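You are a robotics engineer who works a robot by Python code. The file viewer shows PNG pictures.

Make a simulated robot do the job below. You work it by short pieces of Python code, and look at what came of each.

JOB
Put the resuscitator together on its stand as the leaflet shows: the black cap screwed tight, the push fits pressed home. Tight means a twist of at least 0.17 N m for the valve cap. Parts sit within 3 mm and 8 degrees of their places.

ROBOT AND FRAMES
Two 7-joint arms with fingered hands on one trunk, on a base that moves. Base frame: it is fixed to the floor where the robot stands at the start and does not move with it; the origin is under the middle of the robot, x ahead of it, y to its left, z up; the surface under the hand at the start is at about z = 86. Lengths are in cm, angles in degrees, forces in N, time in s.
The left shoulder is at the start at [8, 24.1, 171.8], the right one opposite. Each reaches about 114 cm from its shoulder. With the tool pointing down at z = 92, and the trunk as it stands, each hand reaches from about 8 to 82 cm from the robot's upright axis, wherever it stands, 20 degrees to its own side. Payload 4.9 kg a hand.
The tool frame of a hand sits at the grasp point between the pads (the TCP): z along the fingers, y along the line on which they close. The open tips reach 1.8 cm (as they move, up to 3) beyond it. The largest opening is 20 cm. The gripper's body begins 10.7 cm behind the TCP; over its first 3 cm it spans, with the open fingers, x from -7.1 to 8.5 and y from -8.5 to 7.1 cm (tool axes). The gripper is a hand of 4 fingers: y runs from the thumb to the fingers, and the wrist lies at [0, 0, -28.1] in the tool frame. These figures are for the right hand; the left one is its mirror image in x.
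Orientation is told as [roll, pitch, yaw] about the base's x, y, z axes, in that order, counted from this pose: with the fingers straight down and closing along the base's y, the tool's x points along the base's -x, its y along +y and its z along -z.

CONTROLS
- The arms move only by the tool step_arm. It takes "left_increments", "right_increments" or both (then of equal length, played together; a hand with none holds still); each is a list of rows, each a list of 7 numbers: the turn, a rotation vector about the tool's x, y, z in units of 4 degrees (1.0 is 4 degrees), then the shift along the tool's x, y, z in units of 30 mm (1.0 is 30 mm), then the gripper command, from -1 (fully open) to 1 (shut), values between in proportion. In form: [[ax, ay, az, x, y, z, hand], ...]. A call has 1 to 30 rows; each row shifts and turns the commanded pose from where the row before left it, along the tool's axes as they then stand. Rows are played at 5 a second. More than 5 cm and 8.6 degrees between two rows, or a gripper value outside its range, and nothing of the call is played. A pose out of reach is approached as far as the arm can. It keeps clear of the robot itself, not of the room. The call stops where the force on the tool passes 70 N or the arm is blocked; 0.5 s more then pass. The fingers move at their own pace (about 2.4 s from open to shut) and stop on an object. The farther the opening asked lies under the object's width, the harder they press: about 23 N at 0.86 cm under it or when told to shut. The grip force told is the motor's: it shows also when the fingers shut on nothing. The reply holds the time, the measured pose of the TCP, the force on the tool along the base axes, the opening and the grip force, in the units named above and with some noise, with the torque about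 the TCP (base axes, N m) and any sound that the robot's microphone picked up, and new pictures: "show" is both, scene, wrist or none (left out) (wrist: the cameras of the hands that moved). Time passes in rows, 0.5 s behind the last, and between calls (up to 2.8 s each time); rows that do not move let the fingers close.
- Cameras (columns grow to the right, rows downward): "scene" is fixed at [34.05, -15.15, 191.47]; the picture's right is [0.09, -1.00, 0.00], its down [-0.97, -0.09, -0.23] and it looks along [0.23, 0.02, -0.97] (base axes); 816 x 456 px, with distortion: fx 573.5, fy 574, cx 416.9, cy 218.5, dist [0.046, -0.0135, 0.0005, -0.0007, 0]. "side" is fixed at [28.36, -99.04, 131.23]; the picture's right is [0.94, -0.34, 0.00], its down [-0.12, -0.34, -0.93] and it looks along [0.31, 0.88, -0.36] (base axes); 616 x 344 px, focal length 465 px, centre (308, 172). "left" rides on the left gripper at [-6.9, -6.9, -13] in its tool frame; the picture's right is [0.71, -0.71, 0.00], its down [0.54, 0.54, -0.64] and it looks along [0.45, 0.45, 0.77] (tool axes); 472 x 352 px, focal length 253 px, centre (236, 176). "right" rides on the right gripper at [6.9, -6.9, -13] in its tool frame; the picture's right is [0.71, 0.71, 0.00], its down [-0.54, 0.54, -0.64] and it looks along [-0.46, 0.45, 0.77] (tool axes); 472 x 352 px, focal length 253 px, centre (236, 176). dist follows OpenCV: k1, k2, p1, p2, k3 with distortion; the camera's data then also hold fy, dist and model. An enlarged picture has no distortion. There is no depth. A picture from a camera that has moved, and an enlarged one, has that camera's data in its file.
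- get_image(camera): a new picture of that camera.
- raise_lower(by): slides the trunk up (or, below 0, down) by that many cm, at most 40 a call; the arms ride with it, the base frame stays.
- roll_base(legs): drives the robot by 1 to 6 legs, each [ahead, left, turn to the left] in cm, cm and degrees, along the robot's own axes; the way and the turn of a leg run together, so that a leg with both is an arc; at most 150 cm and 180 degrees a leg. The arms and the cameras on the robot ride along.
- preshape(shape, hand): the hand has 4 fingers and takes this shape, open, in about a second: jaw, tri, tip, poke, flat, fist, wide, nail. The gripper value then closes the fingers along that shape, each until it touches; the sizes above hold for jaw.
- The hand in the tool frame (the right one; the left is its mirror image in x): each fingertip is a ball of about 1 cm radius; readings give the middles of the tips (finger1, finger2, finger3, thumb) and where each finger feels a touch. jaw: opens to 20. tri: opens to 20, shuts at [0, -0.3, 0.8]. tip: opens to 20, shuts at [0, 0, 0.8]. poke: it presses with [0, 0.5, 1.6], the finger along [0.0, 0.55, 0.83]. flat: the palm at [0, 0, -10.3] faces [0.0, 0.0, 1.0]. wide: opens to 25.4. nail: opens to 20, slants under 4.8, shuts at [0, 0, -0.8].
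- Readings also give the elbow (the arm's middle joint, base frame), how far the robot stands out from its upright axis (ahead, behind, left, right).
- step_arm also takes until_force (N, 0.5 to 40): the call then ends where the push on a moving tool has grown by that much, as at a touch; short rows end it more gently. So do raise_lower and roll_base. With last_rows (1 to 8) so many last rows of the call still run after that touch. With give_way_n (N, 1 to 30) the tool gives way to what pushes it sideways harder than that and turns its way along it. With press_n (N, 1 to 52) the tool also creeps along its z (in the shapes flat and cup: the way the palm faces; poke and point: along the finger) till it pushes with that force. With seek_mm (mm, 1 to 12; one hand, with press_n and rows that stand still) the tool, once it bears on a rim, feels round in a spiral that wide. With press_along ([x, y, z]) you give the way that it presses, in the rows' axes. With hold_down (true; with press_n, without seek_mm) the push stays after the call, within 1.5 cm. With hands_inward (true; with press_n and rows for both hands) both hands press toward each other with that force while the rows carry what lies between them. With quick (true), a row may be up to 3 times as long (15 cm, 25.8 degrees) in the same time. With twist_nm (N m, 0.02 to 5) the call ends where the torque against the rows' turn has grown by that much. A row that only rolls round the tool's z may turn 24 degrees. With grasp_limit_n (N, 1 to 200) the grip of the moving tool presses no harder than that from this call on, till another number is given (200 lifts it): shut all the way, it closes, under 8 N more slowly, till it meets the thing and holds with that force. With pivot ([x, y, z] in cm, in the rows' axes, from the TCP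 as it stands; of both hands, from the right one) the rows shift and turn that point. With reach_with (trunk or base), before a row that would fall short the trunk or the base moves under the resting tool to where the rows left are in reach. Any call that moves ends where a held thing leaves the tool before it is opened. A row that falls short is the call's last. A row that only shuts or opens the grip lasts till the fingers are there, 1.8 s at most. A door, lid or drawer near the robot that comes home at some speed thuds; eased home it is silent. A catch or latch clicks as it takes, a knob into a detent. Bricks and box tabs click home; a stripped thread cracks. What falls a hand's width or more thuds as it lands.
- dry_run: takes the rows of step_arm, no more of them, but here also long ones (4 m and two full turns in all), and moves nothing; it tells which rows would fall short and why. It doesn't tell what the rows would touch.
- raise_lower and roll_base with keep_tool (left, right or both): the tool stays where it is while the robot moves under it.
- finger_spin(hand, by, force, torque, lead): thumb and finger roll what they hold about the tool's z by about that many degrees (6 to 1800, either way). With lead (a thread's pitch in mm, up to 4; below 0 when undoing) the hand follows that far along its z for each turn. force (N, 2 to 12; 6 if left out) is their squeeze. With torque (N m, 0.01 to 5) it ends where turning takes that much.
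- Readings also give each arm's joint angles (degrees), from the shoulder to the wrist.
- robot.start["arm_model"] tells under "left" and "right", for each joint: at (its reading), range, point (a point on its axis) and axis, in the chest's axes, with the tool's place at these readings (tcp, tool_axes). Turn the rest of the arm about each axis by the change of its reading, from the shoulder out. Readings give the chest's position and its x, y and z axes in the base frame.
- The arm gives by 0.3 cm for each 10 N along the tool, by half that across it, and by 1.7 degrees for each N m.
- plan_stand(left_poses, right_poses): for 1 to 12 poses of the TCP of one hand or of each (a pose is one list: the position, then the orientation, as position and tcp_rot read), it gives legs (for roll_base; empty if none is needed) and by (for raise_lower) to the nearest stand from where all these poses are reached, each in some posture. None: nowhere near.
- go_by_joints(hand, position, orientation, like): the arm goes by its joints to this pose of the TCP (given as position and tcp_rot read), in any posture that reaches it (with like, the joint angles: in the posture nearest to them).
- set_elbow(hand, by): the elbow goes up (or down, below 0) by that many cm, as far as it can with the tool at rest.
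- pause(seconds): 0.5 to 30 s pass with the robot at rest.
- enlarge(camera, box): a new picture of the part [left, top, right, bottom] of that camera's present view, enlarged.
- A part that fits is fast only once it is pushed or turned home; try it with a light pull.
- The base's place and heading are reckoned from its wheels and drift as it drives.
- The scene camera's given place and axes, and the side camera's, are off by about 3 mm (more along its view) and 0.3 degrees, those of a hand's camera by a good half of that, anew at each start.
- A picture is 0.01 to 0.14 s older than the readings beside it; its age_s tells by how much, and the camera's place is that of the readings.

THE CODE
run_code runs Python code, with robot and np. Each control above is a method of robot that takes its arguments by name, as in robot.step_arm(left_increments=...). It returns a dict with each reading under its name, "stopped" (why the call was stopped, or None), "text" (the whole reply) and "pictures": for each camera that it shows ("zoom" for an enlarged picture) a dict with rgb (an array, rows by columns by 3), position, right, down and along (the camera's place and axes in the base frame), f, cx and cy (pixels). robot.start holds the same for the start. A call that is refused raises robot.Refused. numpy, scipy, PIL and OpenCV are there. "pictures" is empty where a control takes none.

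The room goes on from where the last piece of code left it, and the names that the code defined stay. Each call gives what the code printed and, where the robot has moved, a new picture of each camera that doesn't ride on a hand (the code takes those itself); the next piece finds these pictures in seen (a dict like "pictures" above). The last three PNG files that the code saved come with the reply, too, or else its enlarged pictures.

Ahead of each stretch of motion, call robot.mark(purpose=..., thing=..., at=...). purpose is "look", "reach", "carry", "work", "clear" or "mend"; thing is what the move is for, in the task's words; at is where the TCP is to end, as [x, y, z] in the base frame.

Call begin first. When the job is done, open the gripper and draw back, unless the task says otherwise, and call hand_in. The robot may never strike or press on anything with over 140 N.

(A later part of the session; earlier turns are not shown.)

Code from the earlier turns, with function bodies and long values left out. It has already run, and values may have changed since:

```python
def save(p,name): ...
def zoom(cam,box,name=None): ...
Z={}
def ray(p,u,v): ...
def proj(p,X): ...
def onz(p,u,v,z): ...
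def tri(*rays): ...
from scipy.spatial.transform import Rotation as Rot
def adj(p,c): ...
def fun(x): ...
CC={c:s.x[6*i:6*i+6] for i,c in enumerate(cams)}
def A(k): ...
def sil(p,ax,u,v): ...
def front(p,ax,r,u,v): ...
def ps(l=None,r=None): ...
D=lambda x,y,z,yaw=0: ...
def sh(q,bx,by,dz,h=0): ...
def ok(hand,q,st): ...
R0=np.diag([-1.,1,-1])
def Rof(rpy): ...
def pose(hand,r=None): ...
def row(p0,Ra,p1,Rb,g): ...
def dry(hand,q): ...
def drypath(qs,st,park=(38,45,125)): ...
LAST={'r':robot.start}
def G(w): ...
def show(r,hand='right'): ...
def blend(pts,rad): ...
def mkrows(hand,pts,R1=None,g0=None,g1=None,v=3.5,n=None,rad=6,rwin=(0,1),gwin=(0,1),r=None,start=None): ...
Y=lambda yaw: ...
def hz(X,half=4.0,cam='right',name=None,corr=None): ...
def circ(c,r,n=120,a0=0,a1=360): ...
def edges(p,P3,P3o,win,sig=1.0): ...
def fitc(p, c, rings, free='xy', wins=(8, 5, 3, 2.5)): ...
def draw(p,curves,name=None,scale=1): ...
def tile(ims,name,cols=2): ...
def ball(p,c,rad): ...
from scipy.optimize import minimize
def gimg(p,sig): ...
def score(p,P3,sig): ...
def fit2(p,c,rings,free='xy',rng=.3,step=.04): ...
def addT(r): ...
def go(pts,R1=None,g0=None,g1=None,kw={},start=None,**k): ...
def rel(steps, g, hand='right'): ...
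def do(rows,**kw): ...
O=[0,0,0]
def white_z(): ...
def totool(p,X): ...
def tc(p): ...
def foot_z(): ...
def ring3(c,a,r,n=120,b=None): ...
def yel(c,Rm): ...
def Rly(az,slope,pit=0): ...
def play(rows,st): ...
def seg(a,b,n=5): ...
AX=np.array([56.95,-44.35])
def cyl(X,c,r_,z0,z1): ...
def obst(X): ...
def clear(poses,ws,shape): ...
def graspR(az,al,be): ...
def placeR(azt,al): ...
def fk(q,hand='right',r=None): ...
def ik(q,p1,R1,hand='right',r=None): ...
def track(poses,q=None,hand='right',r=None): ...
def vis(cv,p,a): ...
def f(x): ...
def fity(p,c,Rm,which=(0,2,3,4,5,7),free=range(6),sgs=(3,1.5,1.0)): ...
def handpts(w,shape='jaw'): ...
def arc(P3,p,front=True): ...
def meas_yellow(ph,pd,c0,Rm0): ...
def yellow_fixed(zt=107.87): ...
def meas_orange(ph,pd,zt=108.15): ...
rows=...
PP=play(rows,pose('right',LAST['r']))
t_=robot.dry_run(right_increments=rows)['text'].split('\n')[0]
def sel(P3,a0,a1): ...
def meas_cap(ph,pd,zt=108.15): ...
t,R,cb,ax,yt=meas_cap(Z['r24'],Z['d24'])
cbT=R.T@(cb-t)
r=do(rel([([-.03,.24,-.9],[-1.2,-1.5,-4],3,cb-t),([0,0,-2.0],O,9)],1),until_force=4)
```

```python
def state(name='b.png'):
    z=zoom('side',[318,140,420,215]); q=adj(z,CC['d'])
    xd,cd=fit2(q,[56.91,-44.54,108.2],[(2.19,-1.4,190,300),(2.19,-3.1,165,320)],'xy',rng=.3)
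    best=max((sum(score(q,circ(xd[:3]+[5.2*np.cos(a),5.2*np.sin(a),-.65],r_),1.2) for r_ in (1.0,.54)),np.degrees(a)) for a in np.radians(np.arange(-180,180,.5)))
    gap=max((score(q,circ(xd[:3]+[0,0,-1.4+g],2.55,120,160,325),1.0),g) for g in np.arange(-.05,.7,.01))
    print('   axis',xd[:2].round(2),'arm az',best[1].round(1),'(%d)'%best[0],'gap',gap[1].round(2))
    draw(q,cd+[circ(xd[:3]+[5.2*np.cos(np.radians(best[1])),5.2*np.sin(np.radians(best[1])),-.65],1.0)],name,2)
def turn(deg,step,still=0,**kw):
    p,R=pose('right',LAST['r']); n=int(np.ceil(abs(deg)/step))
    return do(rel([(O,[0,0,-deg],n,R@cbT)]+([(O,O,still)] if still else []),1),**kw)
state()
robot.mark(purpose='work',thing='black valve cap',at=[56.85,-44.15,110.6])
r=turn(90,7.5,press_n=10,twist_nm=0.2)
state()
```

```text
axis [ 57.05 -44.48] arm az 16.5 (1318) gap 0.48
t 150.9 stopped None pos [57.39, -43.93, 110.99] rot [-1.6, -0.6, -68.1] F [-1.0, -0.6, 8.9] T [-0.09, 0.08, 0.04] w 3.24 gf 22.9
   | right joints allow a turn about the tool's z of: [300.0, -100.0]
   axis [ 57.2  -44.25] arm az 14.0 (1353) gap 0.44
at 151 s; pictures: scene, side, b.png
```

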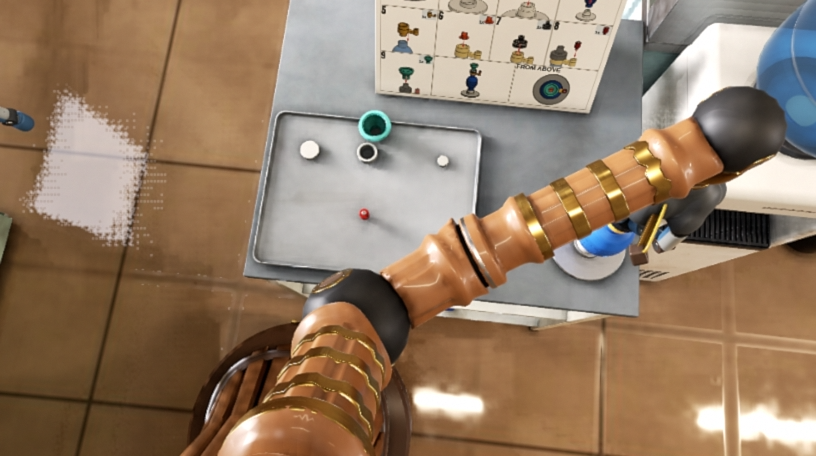

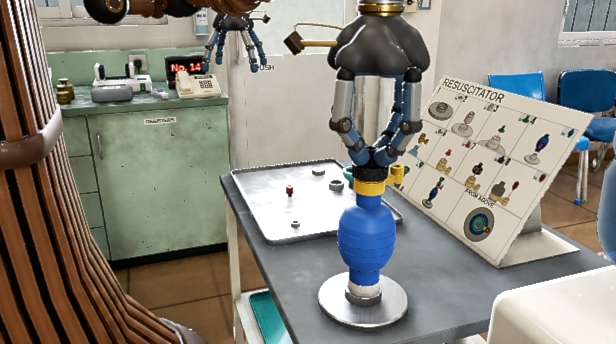

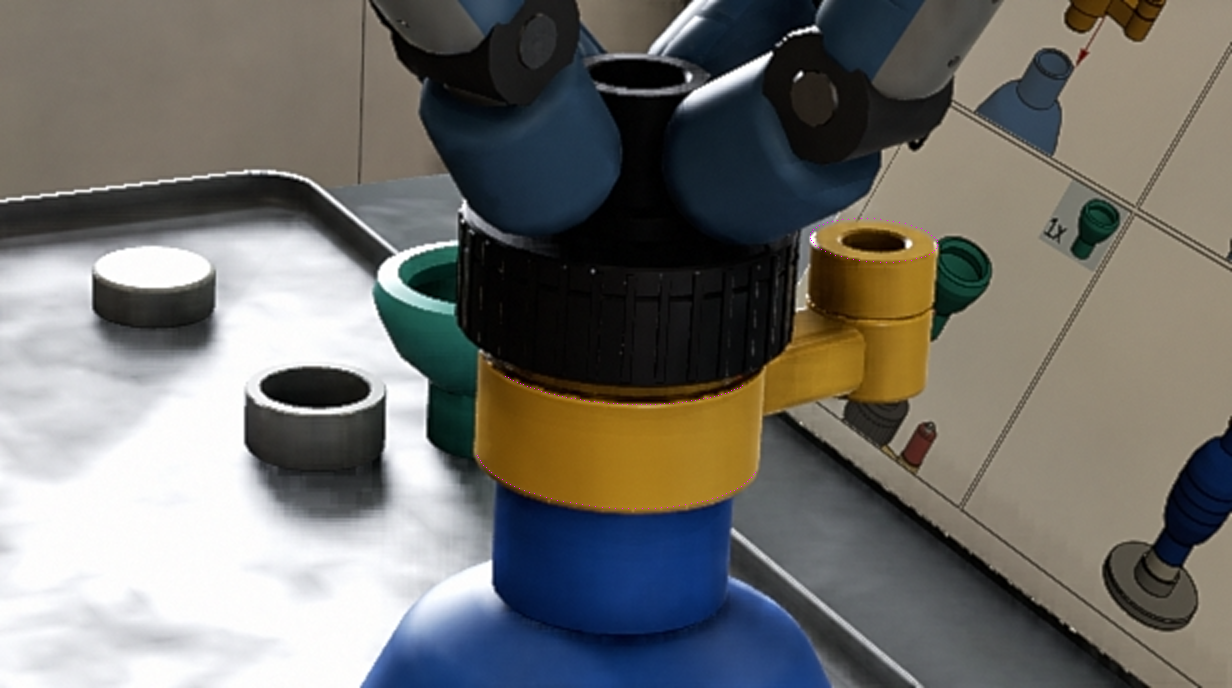

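```python
p,t,R=tc(hz([57.2,-44.25,111],3))
x2,c=fit2(p,t+R@[-.25,-.2,-.32],[(1.08,0),(.78,0)],'xy',rng=.2); print('top in tool',(R.T@(x2[:3]-t)).round(2),'cbT',cbT.round(2),'pivot now',(R@cbT).round(2),'top now',(x2[:3]-t).round(2))
cbT=cbT+R.T@np.array([-.07,.13,0])
p0,R=pose('right',LAST['r'])
rows=rel([([-.2,-.22,0],[0,0,-24],3,R@cbT)],1); P_=play(rows,(p0,R))[-1]
def rel2(steps,g,start):
    old=LAST['r']; LAST['r']={'right_position':start[0],'right_tcp_rot':Rot.from_matrix(start[1]@R0).as_euler('xyz',degrees=True)}
    rows=rel(steps,g); LAST['r']=old; return rows
rows+=rel2([(O,[0,0,-104],13,P_[1]@cbT)],1,P_)
r=do(rows,press_n=10,twist_nm=0.2)
state()
```

```text
top in tool [-0.29 -0.18 -0.32] cbT [-0.24 -0.08  3.76] pivot now [-0.07 -0.32 -3.76] top now [-0.06 -0.33  0.33]
t 154.5 stopped None pos [57.11, -44.53, 110.77] rot [-1.5, -0.4, 164.1] F [-0.9, 0.1, 8.7] T [0.01, 0.0, 0.03] w 3.26 gf 23.1
   | right joints allow a turn about the tool's z of: [170.0, -230.0]
   axis [ 57.02 -44.51] arm az 13.5 (1339) gap 0.19
at 154 s; pictures: scene, side, b.png
```

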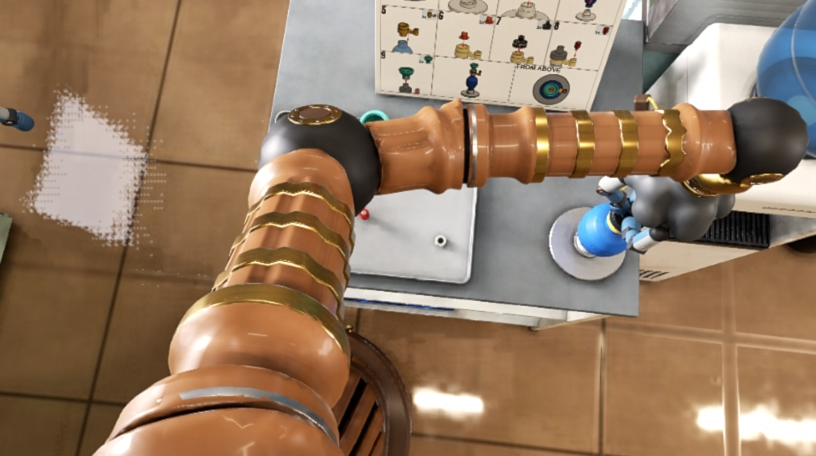

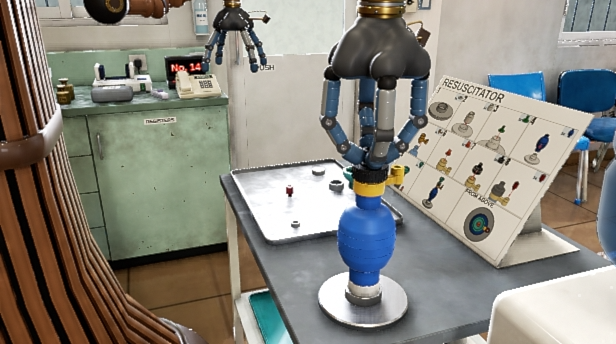

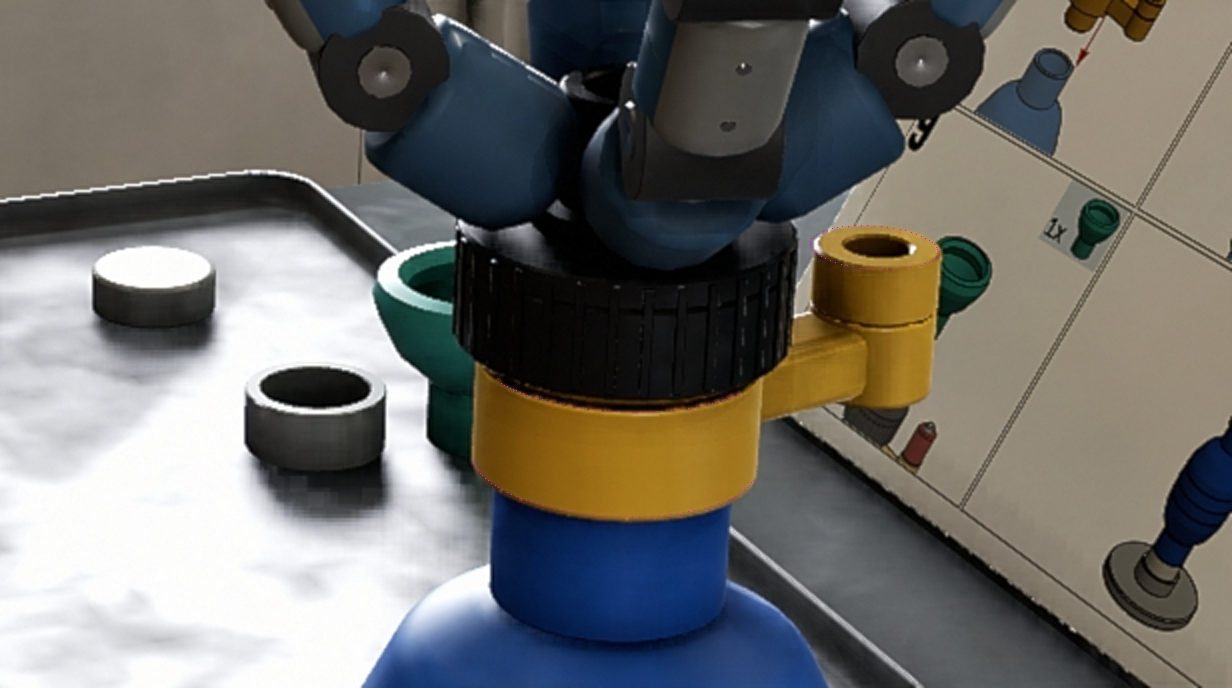

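```python
print(LAST['r']['right_joint angles'],LAST['r']['right_elbow'])
p0,R=pose('right',LAST['r'])
rows=rel([([-.1,.02,0],[0,0,-10],2,R@cbT)],1); P_=play(rows,(p0,R))[-1]
rows+=rel2([(O,[0,0,-130],26,P_[1]@cbT)],1,P_)
r=do(rows,press_n=22,twist_nm=0.13)
print(r['right_joint angles'],r['right_fingertips'],r.get('right_touch'))
state()
```

```text
[-17.2, 45.2, 97.4, 97.7, -44.2, -91.7, 22.1] [49.34, -4.81, 141.98]
t 160.5 stopped None pos [56.73, -44.25, 110.66] rot [-1.5, -0.6, 23.8] F [0.3, 0.6, 22.4] T [-0.11, -0.01, 0.02] w 3.31 gf 22.6
   | right joints allow a turn about the tool's z of: [40.0, -360.0]
[-10.2, 69.7, 118.6, 100.1, -61.3, -66.7, 144.6] [[1.61, -0.09, 0.3], [0.02, 1.6, 0.24], [-1.82, -0.03, 0.46], [0.0, -1.91, 0.47]] [[1.14, -0.05, 0.67], [-0.1, 0.96, 0.27], [-1.28, -0.1, 0.68], [-0.09, -1.25, 0.38]]
   axis [ 56.93 -44.55] arm az 11.5 (1235) gap 0.2
at 161 s; pictures: scene, side, b.png
```

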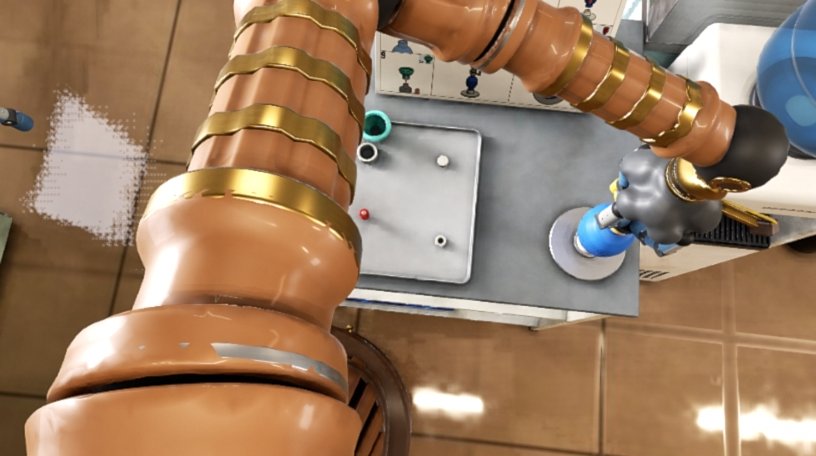

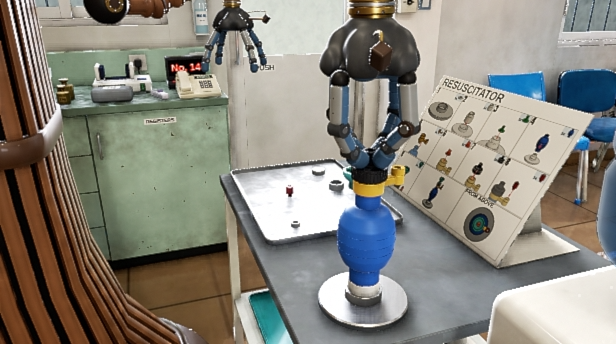

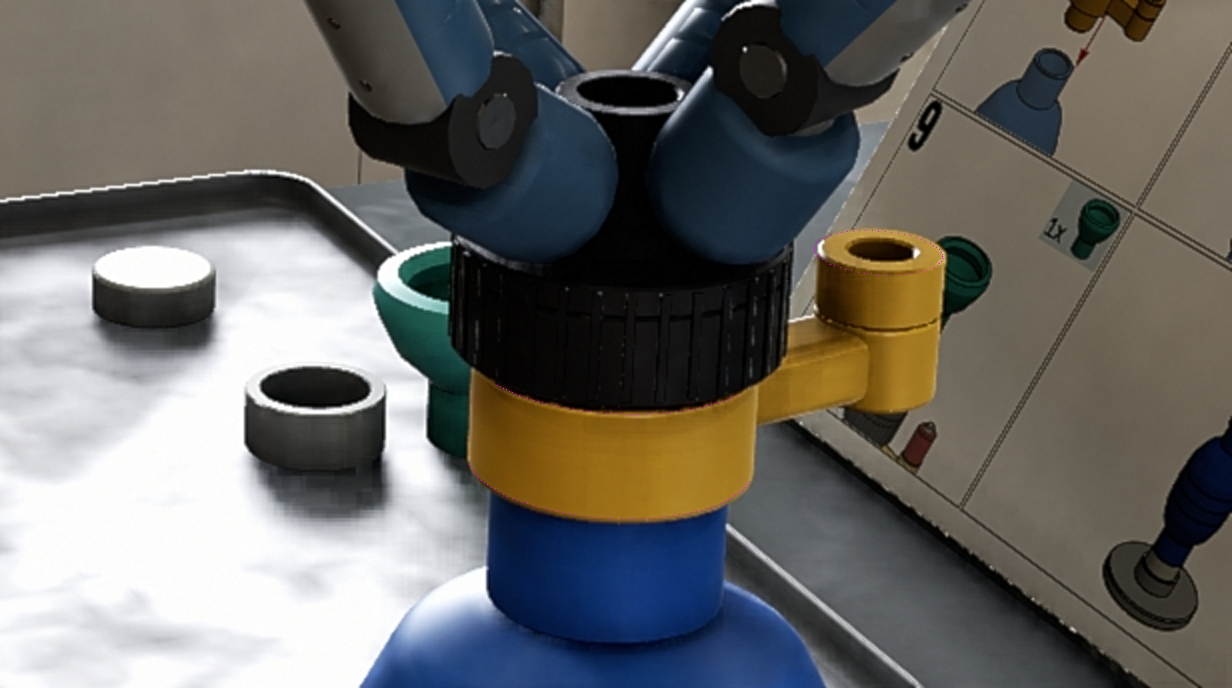

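```python
r=do(rel([(O,O,4)],1),press_n=1)
p,t,R=tc(hz([57,-44.45,110.9],3))
x2,c=fit2(p,t+R@[-.25,-.2,-.32],[(1.08,0),(.78,0)],'xy',rng=.25); d=(x2[:3]-t); print('top - tool',d.round(2),t.round(2))
p0,Ra=pose('right',r); yaw0=r['right_tcp_rot'][2]
R1=Y(yaw0+12); p1=p0+[d[0],d[1],.3]
rows=[row(p0,Ra,p0+[0,0,.15],Ra,G(4.2)),row(p0+[0,0,.15],Ra,p0+[0,0,.3],Ra,G(4.2))]+mkrows('right',[p1],R1,G(4.2),n=2,start=(p0+[0,0,.3],Ra))
st=[14,20]+[22]*12+[14,6]; print(sum(st)+12)
rows+=[[-0.,0,-a_/4,0,0,0,G(4.2)] for a_ in st]
print(robot.dry_run(right_increments=rows)['text'].split('\n')[0])
r=do(rows); print(r['right_joint angles'],r['right_elbow'],r['right_fingertips'],r.get('right_touch'))
p,t,R=tc(hz([57,-44.45,110.5],3))
x2,c=fit2(p,[57,-44.45,110.98],[(1.08,0),(.78,0)],'xy',rng=.4); print('top - tool',(x2[:3]-t).round(2),t.round(2))
x3,c=fit2(p,x2[:3],[(1.08,0),(.78,0)],'xyz',rng=.1); print('top - tool',(x3[:3]-t).round(2)); draw(p,c,'a.png',2)
state()
```

```text
t 161.8 stopped None pos [56.64, -44.2, 110.82] rot [-1.5, -0.6, 23.8] F [0.5, -0.2, 0.3] T [-0.02, -0.05, 0.01] w 3.28 gf 23.0
   | right joints allow a turn about the tool's z of: [40.0, -360.0]
   mean F [-0.12, -0.25, 5.45]
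top - tool [0.3  0.03 0.33] [ 56.68 -44.3  110.77]
330
every row is in reach
t 166.1 stopped None pos [56.92, -44.17, 110.95] rot [0.0, 0.5, -6.0] F [-0.7, 0.2, -0.1] T [0.01, 0.0, -0.02] w 4.25 gf 0.1
   | right joints allow a turn about the tool's z of: [360.0, -40.0]
[-5.6, 14.7, 56.0, 99.1, -12.9, -107.1, -137.7] [32.04, -11.6, 131.15] [[3.09, 0.05, 0.73], [-0.07, 3.11, 0.82], [-3.02, -0.03, 0.81], [0.07, -3.02, 0.83]] None
top - tool [ 0.17 -0.01 -0.02] [ 56.97 -44.17 111.  ]
top - tool [ 0.17  0.   -0.03]
   axis [ 56.9  -44.51] arm az 12.0 (1187) gap 0.19
at 166 s; pictures: scene, side, a.png, b.png
```

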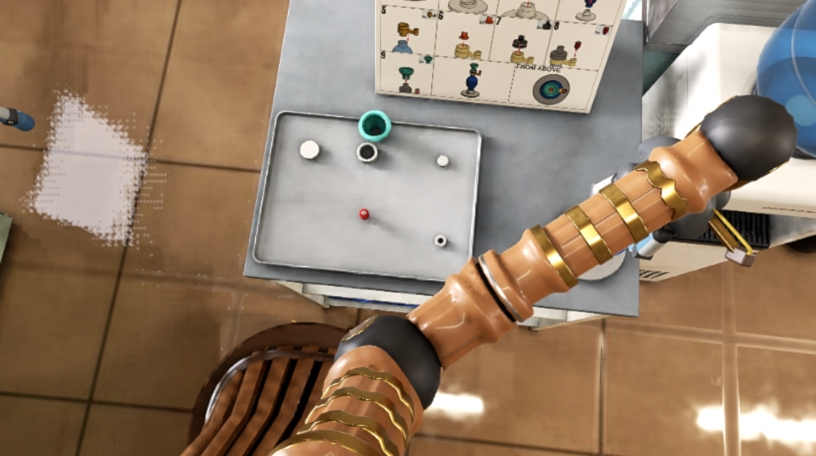

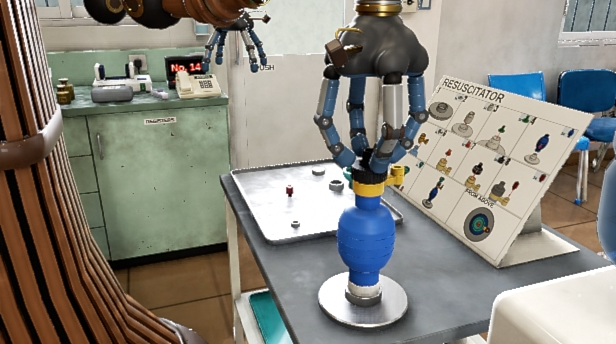

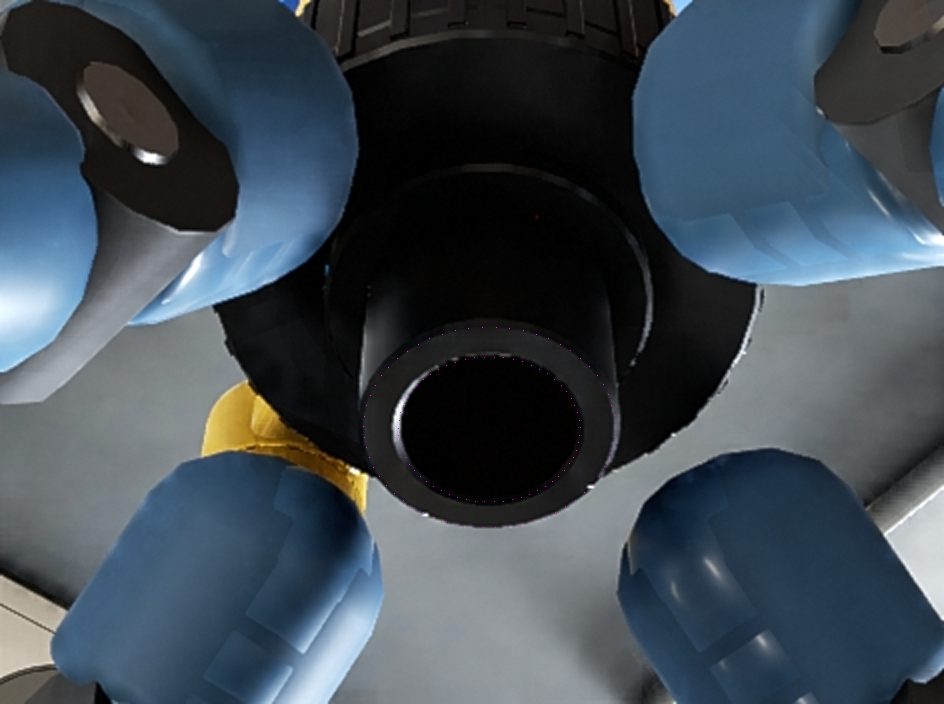

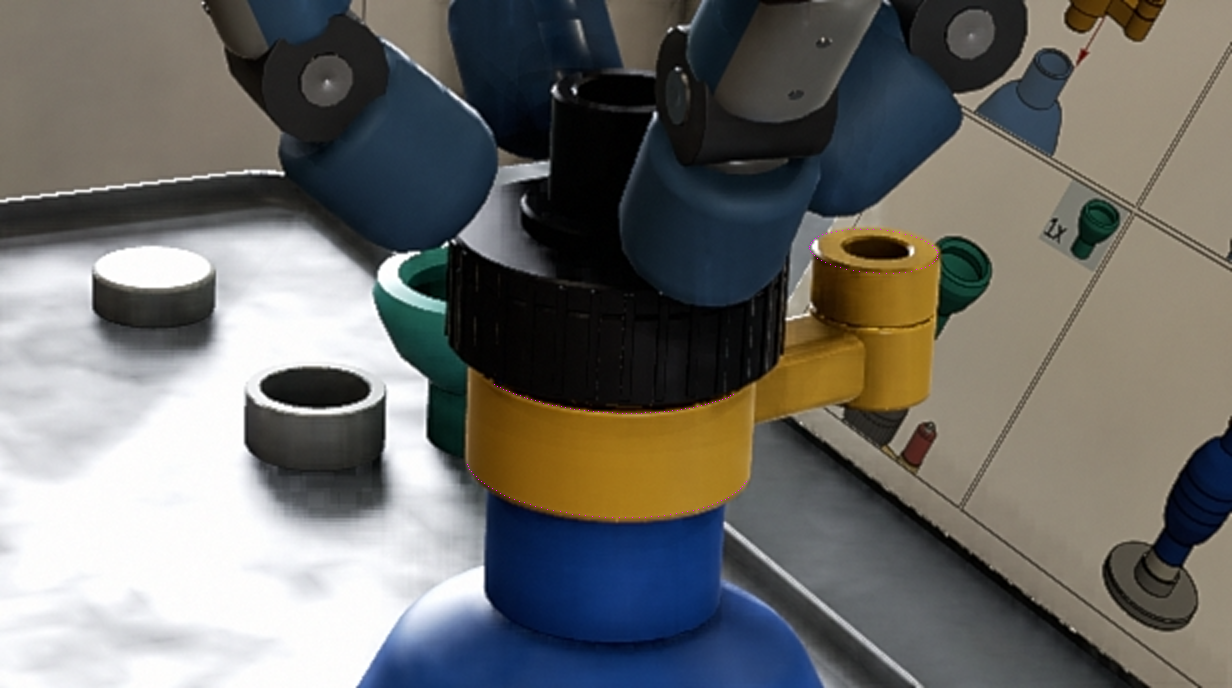

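```python
r=do(rel([([.17,0,-.13],[0,-.4,0],1)],G(3.2))+[[0,0,0,0,0,0,1]]*2)
print(r['right_fingertips'],r.get('right_touch'))
p,t,R=tc(hz([57,-44.45,110.9],3))
x2,c=fit2(p,t+R@[0,0,-.25],[(1.08,0),(.78,0)],'xy',rng=.35); print('top in tool',(R.T@(x2[:3]-t)).round(2))
cbT=R.T@(x2[:3]-t)
state()
r=turn(150,5,press_n=22,twist_nm=0.13)
print(r['right_joint angles'],r['right_fingertips'],r.get('right_touch'))
state()
```

```text
t 167.8 stopped None pos [57.17, -44.18, 110.9] rot [0.1, 0.0, -6.1] F [-1.3, 0.6, -0.2] T [0.03, 0.22, 0.02] w 1.77 gf 23.0
   | right joints allow a turn about the tool's z of: [360.0, -40.0]
   mean F [-0.36, -0.24, 1.02]
[[1.89, 0.1, 0.74], [-0.01, 1.61, 0.72], [-1.55, 0.01, 0.68], [-0.01, -1.82, 0.81]] [[1.59, 0.2, 1.74], [0.11, 1.0, 0.94], [-0.83, -0.12, 0.78], [0.1, -1.23, 0.8]]
top in tool [ 0.16 -0.05 -0.25]
   axis [ 56.88 -44.43] arm az -161.0 (941) gap 0.19
t 174.3 stopped None pos [57.03, -44.02, 110.81] rot [0.7, 0.0, -156.2] F [-1.0, -1.4, 22.3] T [-0.17, 0.0, 0.04] w 1.87 gf 23.3
   | right joints allow a turn about the tool's z of: [210.0, -190.0]
[-20.6, 30.3, 85.8, 99.1, -30.5, -99.4, -4.6] [[1.8, 0.21, 0.7], [-0.05, 1.59, 0.73], [-1.37, 0.04, 0.72], [-0.09, -1.81, 0.7]] [[1.56, 0.15, 1.63], [-0.01, 1.09, 0.93], [-1.11, -0.22, 1.55], [0.12, -1.22, 0.69]]
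   axis [ 57.2  -44.12] arm az 6.0 (1353) gap 0.2
at 174 s; pictures: scene, side, b.png
```

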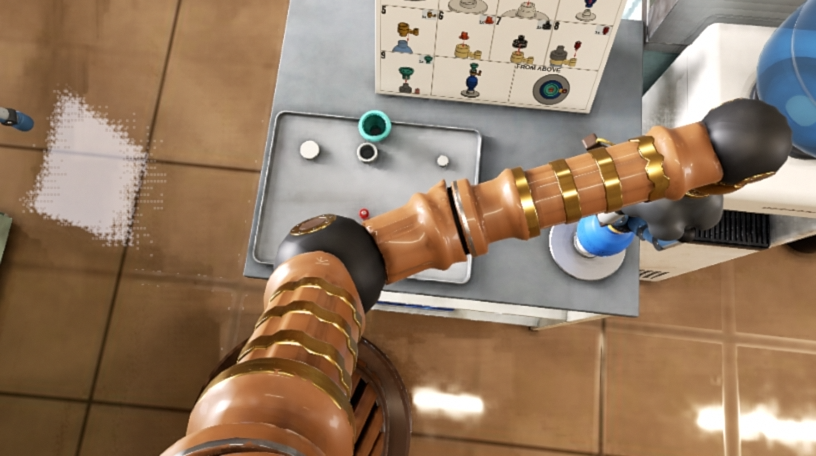

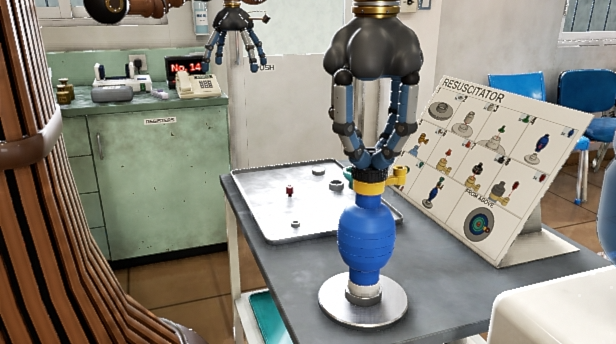

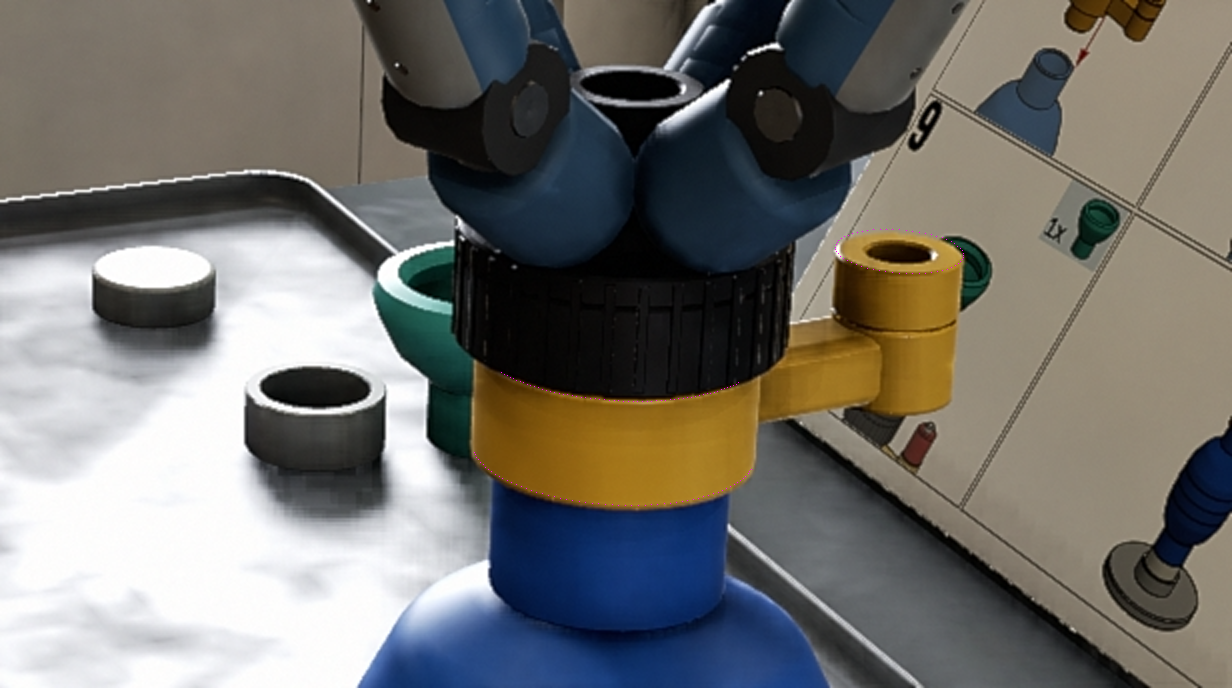

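```python
p0,R=pose('right',LAST['r'])
rows=rel([([-.25,-.33,0],[0,0,-18],3,R@cbT)],1); P_=play(rows,(p0,R))[-1]
rows+=rel2([(O,[0,0,-162],27,P_[1]@cbT)],1,P_)
r=do(rows,press_n=20,twist_nm=0.13)
print(r['right_joint angles'],r['right_fingertips'],r.get('right_touch'))
state()
```

```text
t 180.7 stopped None pos [57.17, -44.28, 110.68] rot [0.8, 0.4, 24.0] F [-0.9, 1.0, 18.4] T [-0.02, 0.16, 0.01] w 1.87 gf 22.6
   | right joints allow a turn about the tool's z of: [30.0, -360.0]
[-11.7, 64.6, 113.3, 97.6, -60.9, -73.3, 150.0] [[1.8, 0.21, 0.7], [-0.28, 1.47, 0.68], [-1.37, 0.04, 0.72], [-0.09, -1.81, 0.7]] [[1.62, 0.1, 1.62], [0.01, 1.02, 0.82], [-1.11, -0.18, 1.5], [0.13, -1.16, 0.7]]
   axis [ 56.85 -44.84] arm az -170.0 (1116) gap 0.17
at 181 s; pictures: scene, side, b.png
```

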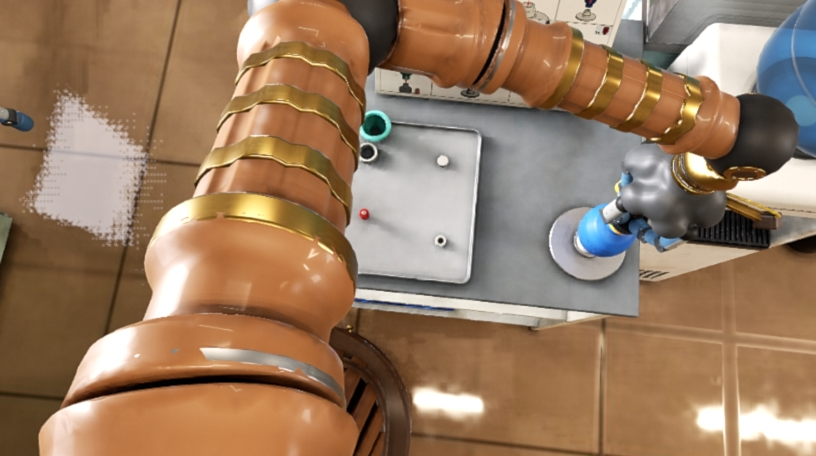

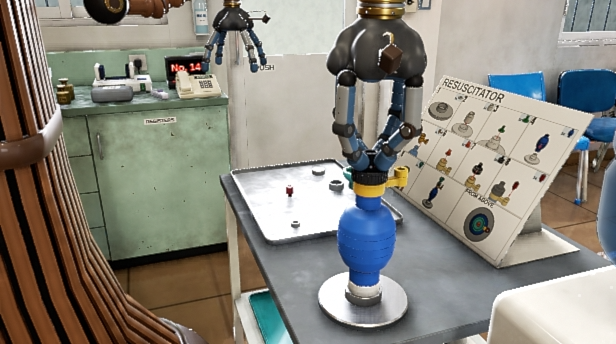

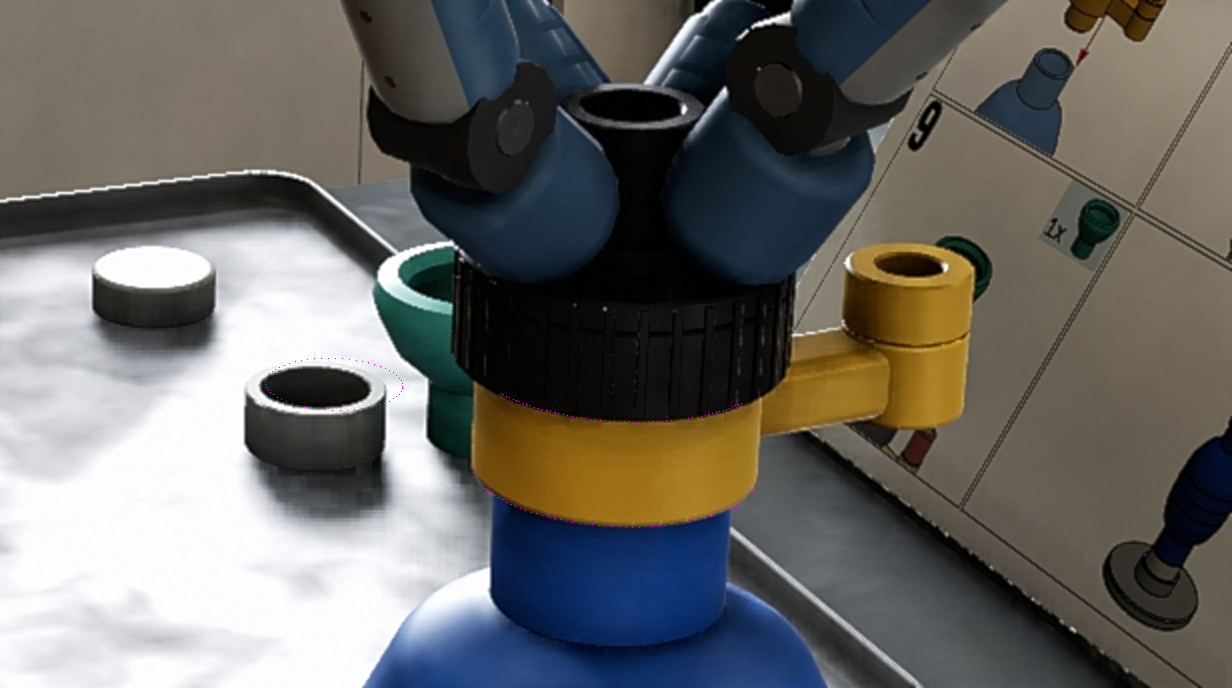

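```python
def state(name='b.png',az0=5):
    z=zoom('side',[318,140,420,215]); q=adj(z,CC['d'])
    xd,cd=fit2(q,[56.91,-44.54,108.2],[(2.19,-3.1,165,320),(1.84,-5.35,165,320)],'xy',rng=.6,step=.05)
    best=max((sum(score(q,circ(xd[:3]+[5.2*np.cos(a),5.2*np.sin(a),-.65],r_),1.2) for r_ in (1.0,.54)),np.degrees(a)) for a in np.radians(np.arange(az0-70,az0+20,.5)))
    gap=max((score(q,circ(xd[:3]+[0,0,-1.4+g],2.55,120,200,290),1.0),g) for g in np.arange(-.2,.5,.01))
    print('   axis',xd[:2].round(2),'arm az',best[1].round(1),'(%d)'%best[0],'gap',gap[1].round(2))
    draw(q,cd+[circ(xd[:3]+[5.2*np.cos(np.radians(best[1])),5.2*np.sin(np.radians(best[1])),-.65],1.0)],name,2)
    return xd[:2]
a0=state()
r=do(rel([([0,.1,0],O,1),(O,O,3)],1),press_n=1)
a1=state()
p,t,R=tc(hz([57,-44.45,110.9],3))
x2,c=fit2(p,t+R@cbT,[(1.08,0),(.78,0)],'xy',rng=.25); d=(x2[:3]-t); print('top - tool',d.round(2),t.round(2))
p0,Ra=pose('right',r); yaw0=r['right_tcp_rot'][2]
R1=Y(yaw0+12); p1=p0+[d[0],d[1],.25]
rows=[row(p0,Ra,p0+[0,0,.15],Ra,G(4.2)),row(p0+[0,0,.15],Ra,p0+[0,0,.25],Ra,G(4.2))]+mkrows('right',[p1],R1,G(4.2),n=2,start=(p0+[0,0,.25],Ra))
rows+=[[-0.,0,-a_/4,0,0,0,G(4.2)] for a_ in st]
r=do(rows); print(r['right_joint angles'],r['right_fingertips'],r.get('right_touch'))
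p,t,R=tc(hz([57,-44.45,110.5],3))
x3,c=fit2(p,[57,-44.4,110.8],[(1.08,0),(.78,0)],'xyz',rng=.4); print('top - tool',(x3[:3]-t).round(2),t.round(2)); draw(p,c,'a.png',2)
a2=state()
```

```text
axis [ 56.93 -44.69] arm az 5.0 (1251) gap 0.09
t 181.6 stopped None pos [56.91, -44.26, 110.68] rot [0.9, 0.3, 23.9] F [0.3, -0.3, 0.6] T [0.0, 0.06, 0.01] w 1.86 gf 23.0
   | right joints allow a turn about the tool's z of: [30.0, -360.0]
   mean F [-0.5, 0.44, 3.84]
   axis [ 56.91 -44.63] arm az 5.0 (1055) gap 0.09
top - tool [-0.09 -0.04  0.25] [ 57.19 -44.33 110.74]
t 186.0 stopped None pos [57.04, -44.21, 110.9] rot [0.5, 0.0, -6.0] F [-0.1, -0.3, -0.1] T [-0.01, 0.03, -0.01] w 4.13 gf 0.0
   | right joints allow a turn about the tool's z of: [360.0, -40.0]
[0.6, 13.1, 48.5, 98.9, -9.8, -107.6, -135.7] [[2.99, -0.04, 0.77], [-0.06, 3.07, 0.78], [-3.05, 0.06, 0.81], [0.03, -3.12, 0.85]] None
top - tool [ 0.16  0.2  -0.12] [ 56.83 -44.41 110.92]
   axis [ 56.9  -44.51] arm az 5.5 (1157) gap 0.11
at 186 s; pictures: scene, side, a.png, b.png
```

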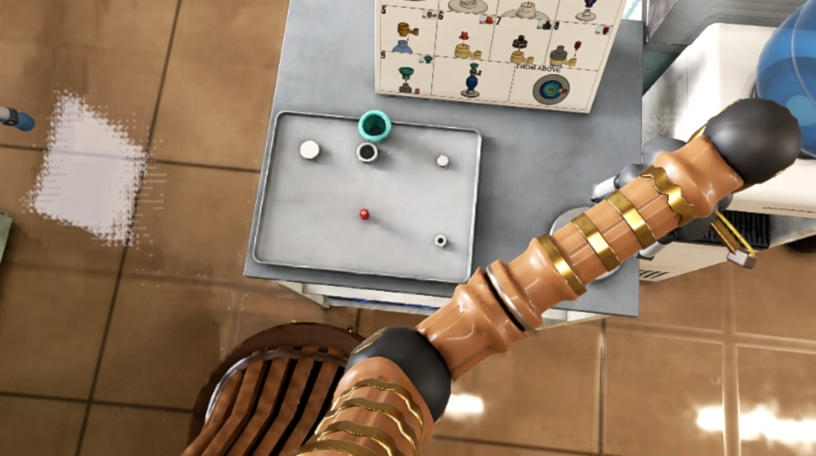

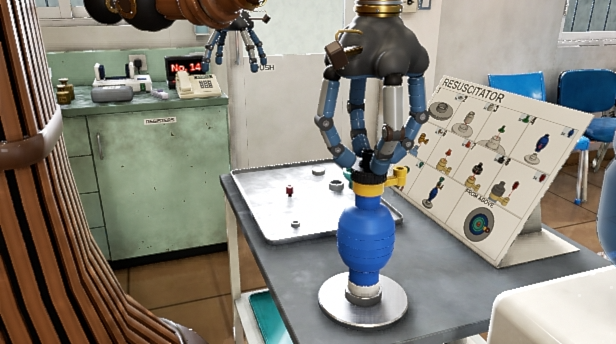

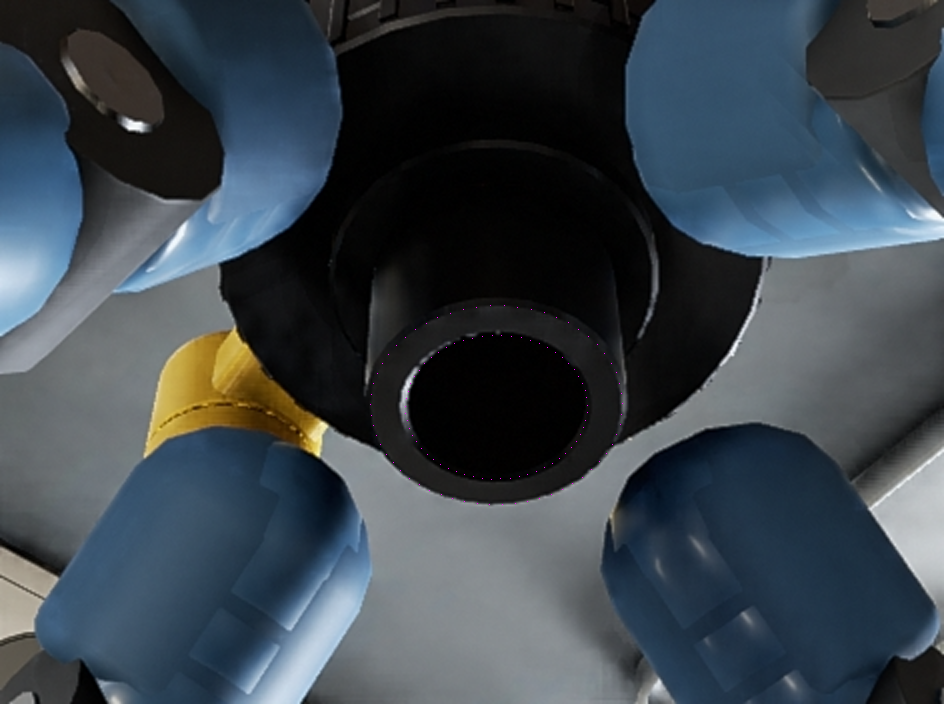

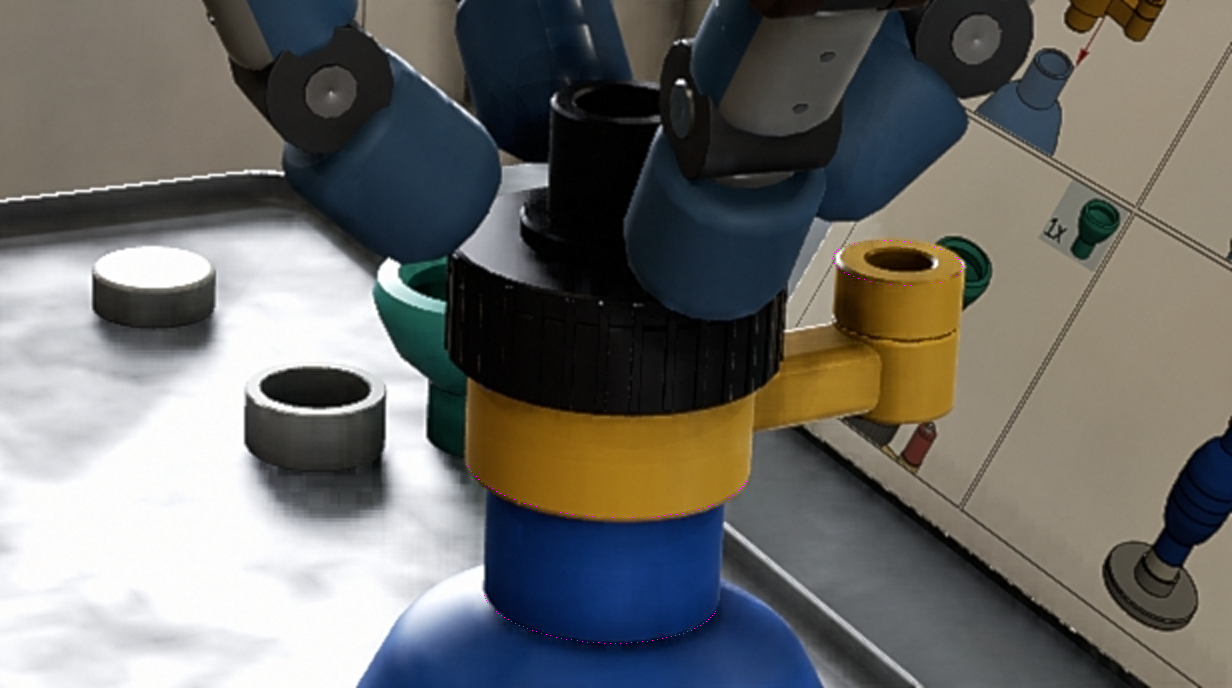

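```python
r=do(rel([([.12,.15,-.2],[-.4,0,0],1)],G(3.2))+[[0,0,0,0,0,0,1]]*2)
print(r['right_fingertips'],r.get('right_touch'))
p,t,R=tc(hz([57,-44.45,110.9],3))
x2,c=fit2(p,t+R@[0,0,-.2],[(1.08,0),(.78,0)],'xy',rng=.35); print('top in tool',(R.T@(x2[:3]-t)).round(2))
cbT=R.T@(x2[:3]-t)
a0=state()
p0,R=pose('right',LAST['r'])
dd=np.r_[[56.9,-44.53]-a0,0]*.7+[-.1,-.12,0]
r=do(rel([(dd,[0,0,-150],30,R@cbT)],1),press_n=22,twist_nm=0.13)
print(r['right_joint angles'],r['right_fingertips'],r.get('right_touch'))
a0=state()
```

```text
t 188.3 stopped None pos [57.06, -44.12, 110.77] rot [0.0, 0.2, -6.1] F [-0.3, -0.5, 0.0] T [-0.05, 0.08, -0.03] w 1.78 gf 21.0
   | right joints allow a turn about the tool's z of: [360.0, -40.0]
   mean F [-0.44, -0.14, 0.24]
[[1.87, -0.03, 0.68], [-0.01, 1.84, 0.74], [-1.71, 0.01, 0.74], [-0.01, -1.67, 0.77]] [[1.41, 0.05, 1.17], [-0.08, 1.33, 0.76], [-1.09, -0.11, 0.91], [0.1, -1.01, 0.68]]
top in tool [-0.05  0.17 -0.2 ]
   axis [ 57.04 -44.31] arm az 4.0 (1221) gap 0.13
t 191.6 stopped stopped in row 10 (right hand): the torque grew by the amount asked; the commanded pose is now the measured one pos [57.1, -44.11, 110.74] rot [0.2, 0.6, -50.0] F [0.1, -0.5, 3.8] T [0.15, 0.18, -0.01] w 1.81 gf 22.3
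   | right joints allow a turn about the tool's z of: [320.0, -80.0]
   | stopped in row 10 (right hand): the torque grew by the amount asked; the commanded pose is now the measured one
[-3.7, 14.4, 53.8, 98.6, -11.9, -107.4, -93.0] [[1.84, -0.27, 0.69], [0.43, 1.83, 0.7], [-1.34, 0.36, 0.69], [-0.02, -1.59, 0.65]] [[1.57, -0.19, 1.31], [0.37, 1.2, 0.79], [-0.94, 0.3, 1.02], [0.1, -1.03, 0.69]]
   axis [ 57.05 -44.16] arm az -1.5 (1234) gap 0.15
at 192 s; pictures: scene, side, b.png
```

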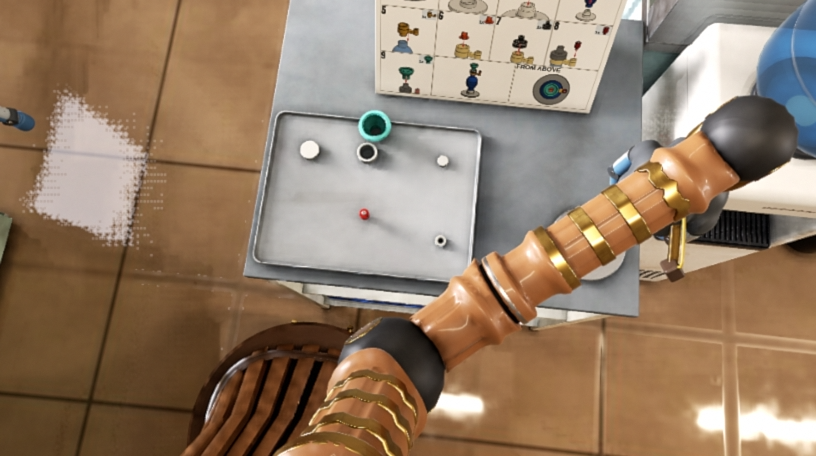

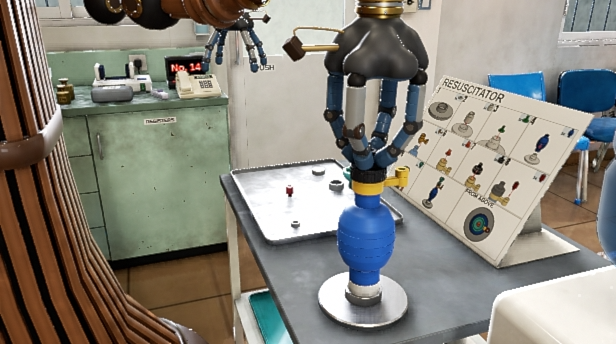

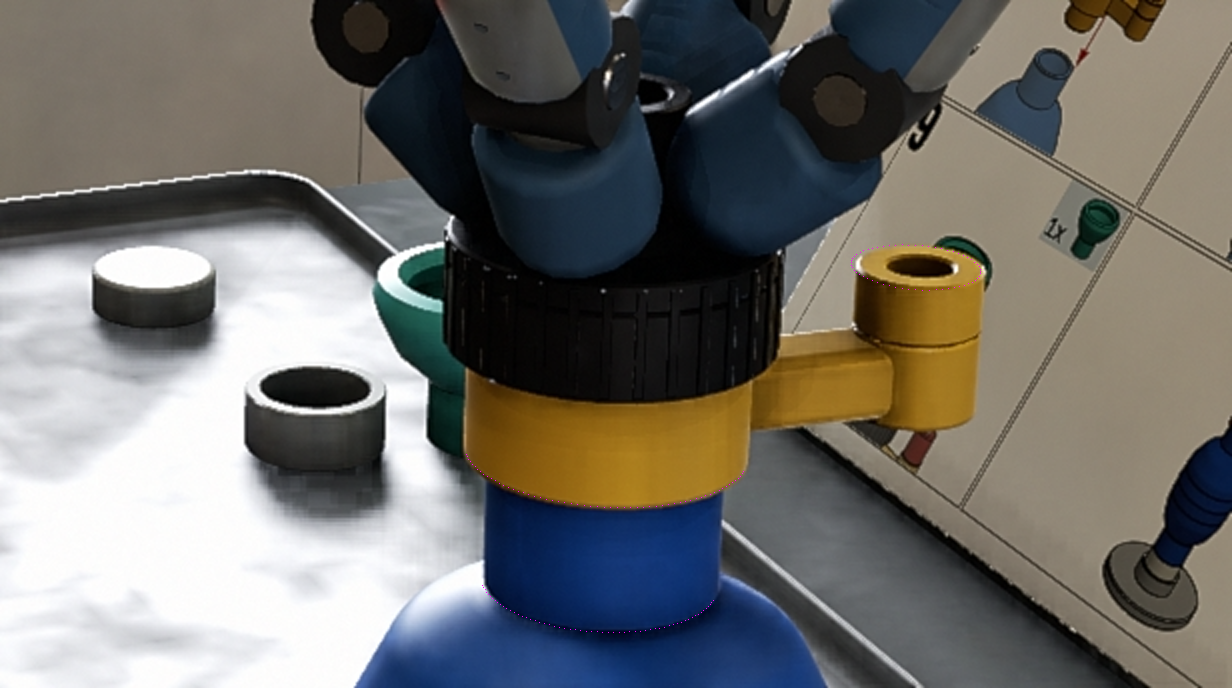

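```python
r=do(rel([([-.18,-.3,0],O,2),(O,O,3)],1),press_n=30)
a0=state(az0=0)
log=[]
for i in range(6):
    r=turn(6,3,press_n=30)
    log.append(r['right_wrist_torque'][2]); print('   tips',r['right_fingertips'])
    a0=state(az0=0)
    if log[-1]>=.27 or 'heard' in r['text']: break
print(log)
```

```text
t 192.9 stopped None pos [56.99, -44.3, 110.73] rot [0.2, 0.4, -50.2] F [0.4, -1.0, 30.3] T [0.26, 0.21, 0.03] w 1.81 gf 23.1
   | right joints allow a turn about the tool's z of: [320.0, -80.0]
   mean F [0.75, -0.47, 28.09]
   axis [ 56.94 -44.36] arm az -1.5 (1270) gap 0.12
t 193.8 stopped None pos [56.98, -44.25, 110.73] rot [0.3, 0.4, -55.7] F [0.0, 0.1, 27.8] T [0.19, 0.23, 0.06] w 1.81 gf 23.2
   | right joints allow a turn about the tool's z of: [310.0, -90.0]
   tips [[1.84, -0.27, 0.69], [0.43, 1.83, 0.7], [-1.34, 0.4, 0.56], [-0.02, -1.59, 0.65]]
   axis [ 56.94 -44.28] arm az -4.5 (1368) gap 0.13
t 194.6 stopped None pos [56.89, -44.16, 110.74] rot [0.2, 0.2, -61.6] F [-0.4, 0.3, 29.9] T [0.28, 0.23, 0.23] w 1.81 gf 23.2
   | right joints allow a turn about the tool's z of: [300.0, -90.0]
   tips [[1.84, -0.27, 0.69], [0.43, 1.83, 0.7], [-1.34, 0.4, 0.56], [-0.02, -1.59, 0.65]]
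   axis [ 56.94 -44.26] arm az -5.5 (1421) gap 0.13
t 195.4 stopped None pos [57.11, -44.16, 110.7] rot [0.0, 0.3, -67.7] F [0.4, 0.3, 28.7] T [0.29, 0.23, 0.2] w 1.81 gf 22.5
   | right joints allow a turn about the tool's z of: [300.0, -100.0]
   tips [[1.77, -0.44, 0.73], [0.51, 1.82, 0.68], [-1.4, 0.52, 0.6], [-0.02, -1.59, 0.65]]
   axis [ 56.99 -44.29] arm az -7.5 (1412) gap 0.14
t 196.3 stopped None pos [56.83, -44.27, 110.64] rot [0.5, 0.3, -73.7] F [0.6, -0.2, 30.1] T [0.26, 0.09, 0.18] w 1.8 gf 22.7
   | right joints allow a turn about the tool's z of: [290.0, -110.0]
   tips [[1.75, -0.55, 0.73], [0.51, 1.82, 0.68], [-1.37, 0.6, 0.59], [-0.02, -1.59, 0.65]]
   axis [ 56.99 -44.27] arm az -9.0 (1408) gap 0.13
t 197.0 stopped None pos [56.87, -44.25, 110.64] rot [0.6, 0.3, -79.4] F [1.3, -0.5, 28.8] T [0.35, 0.1, 0.22] w 1.8 gf 23.3
   | right joints allow a turn about the tool's z of: [290.0, -110.0]
   tips [[1.81, -0.61, 0.69], [0.65, 1.72, 0.75], [-1.34, 0.71, 0.56], [-0.02, -1.59, 0.65]]
   axis [ 57.04 -44.24] arm az -10.5 (1423) gap 0.14
t 197.8 stopped None pos [57.01, -44.19, 110.58] rot [0.6, 0.2, -85.3] F [0.7, -0.6, 28.8] T [0.34, 0.05, 0.21] w 1.8 gf 23.3
   | right joints allow a turn about the tool's z of: [280.0, -120.0]
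   tips [[1.81, -0.72, 0.75], [0.83, 1.79, 0.76], [-1.4, 0.84, 0.55], [0.02, -1.38, 0.67]]
   axis [ 57.11 -44.2 ] arm az -12.5 (1357) gap 0.15
[0.06, 0.23, 0.2, 0.18, 0.22, 0.21]
at 198 s; pictures: scene, side, b.png
```

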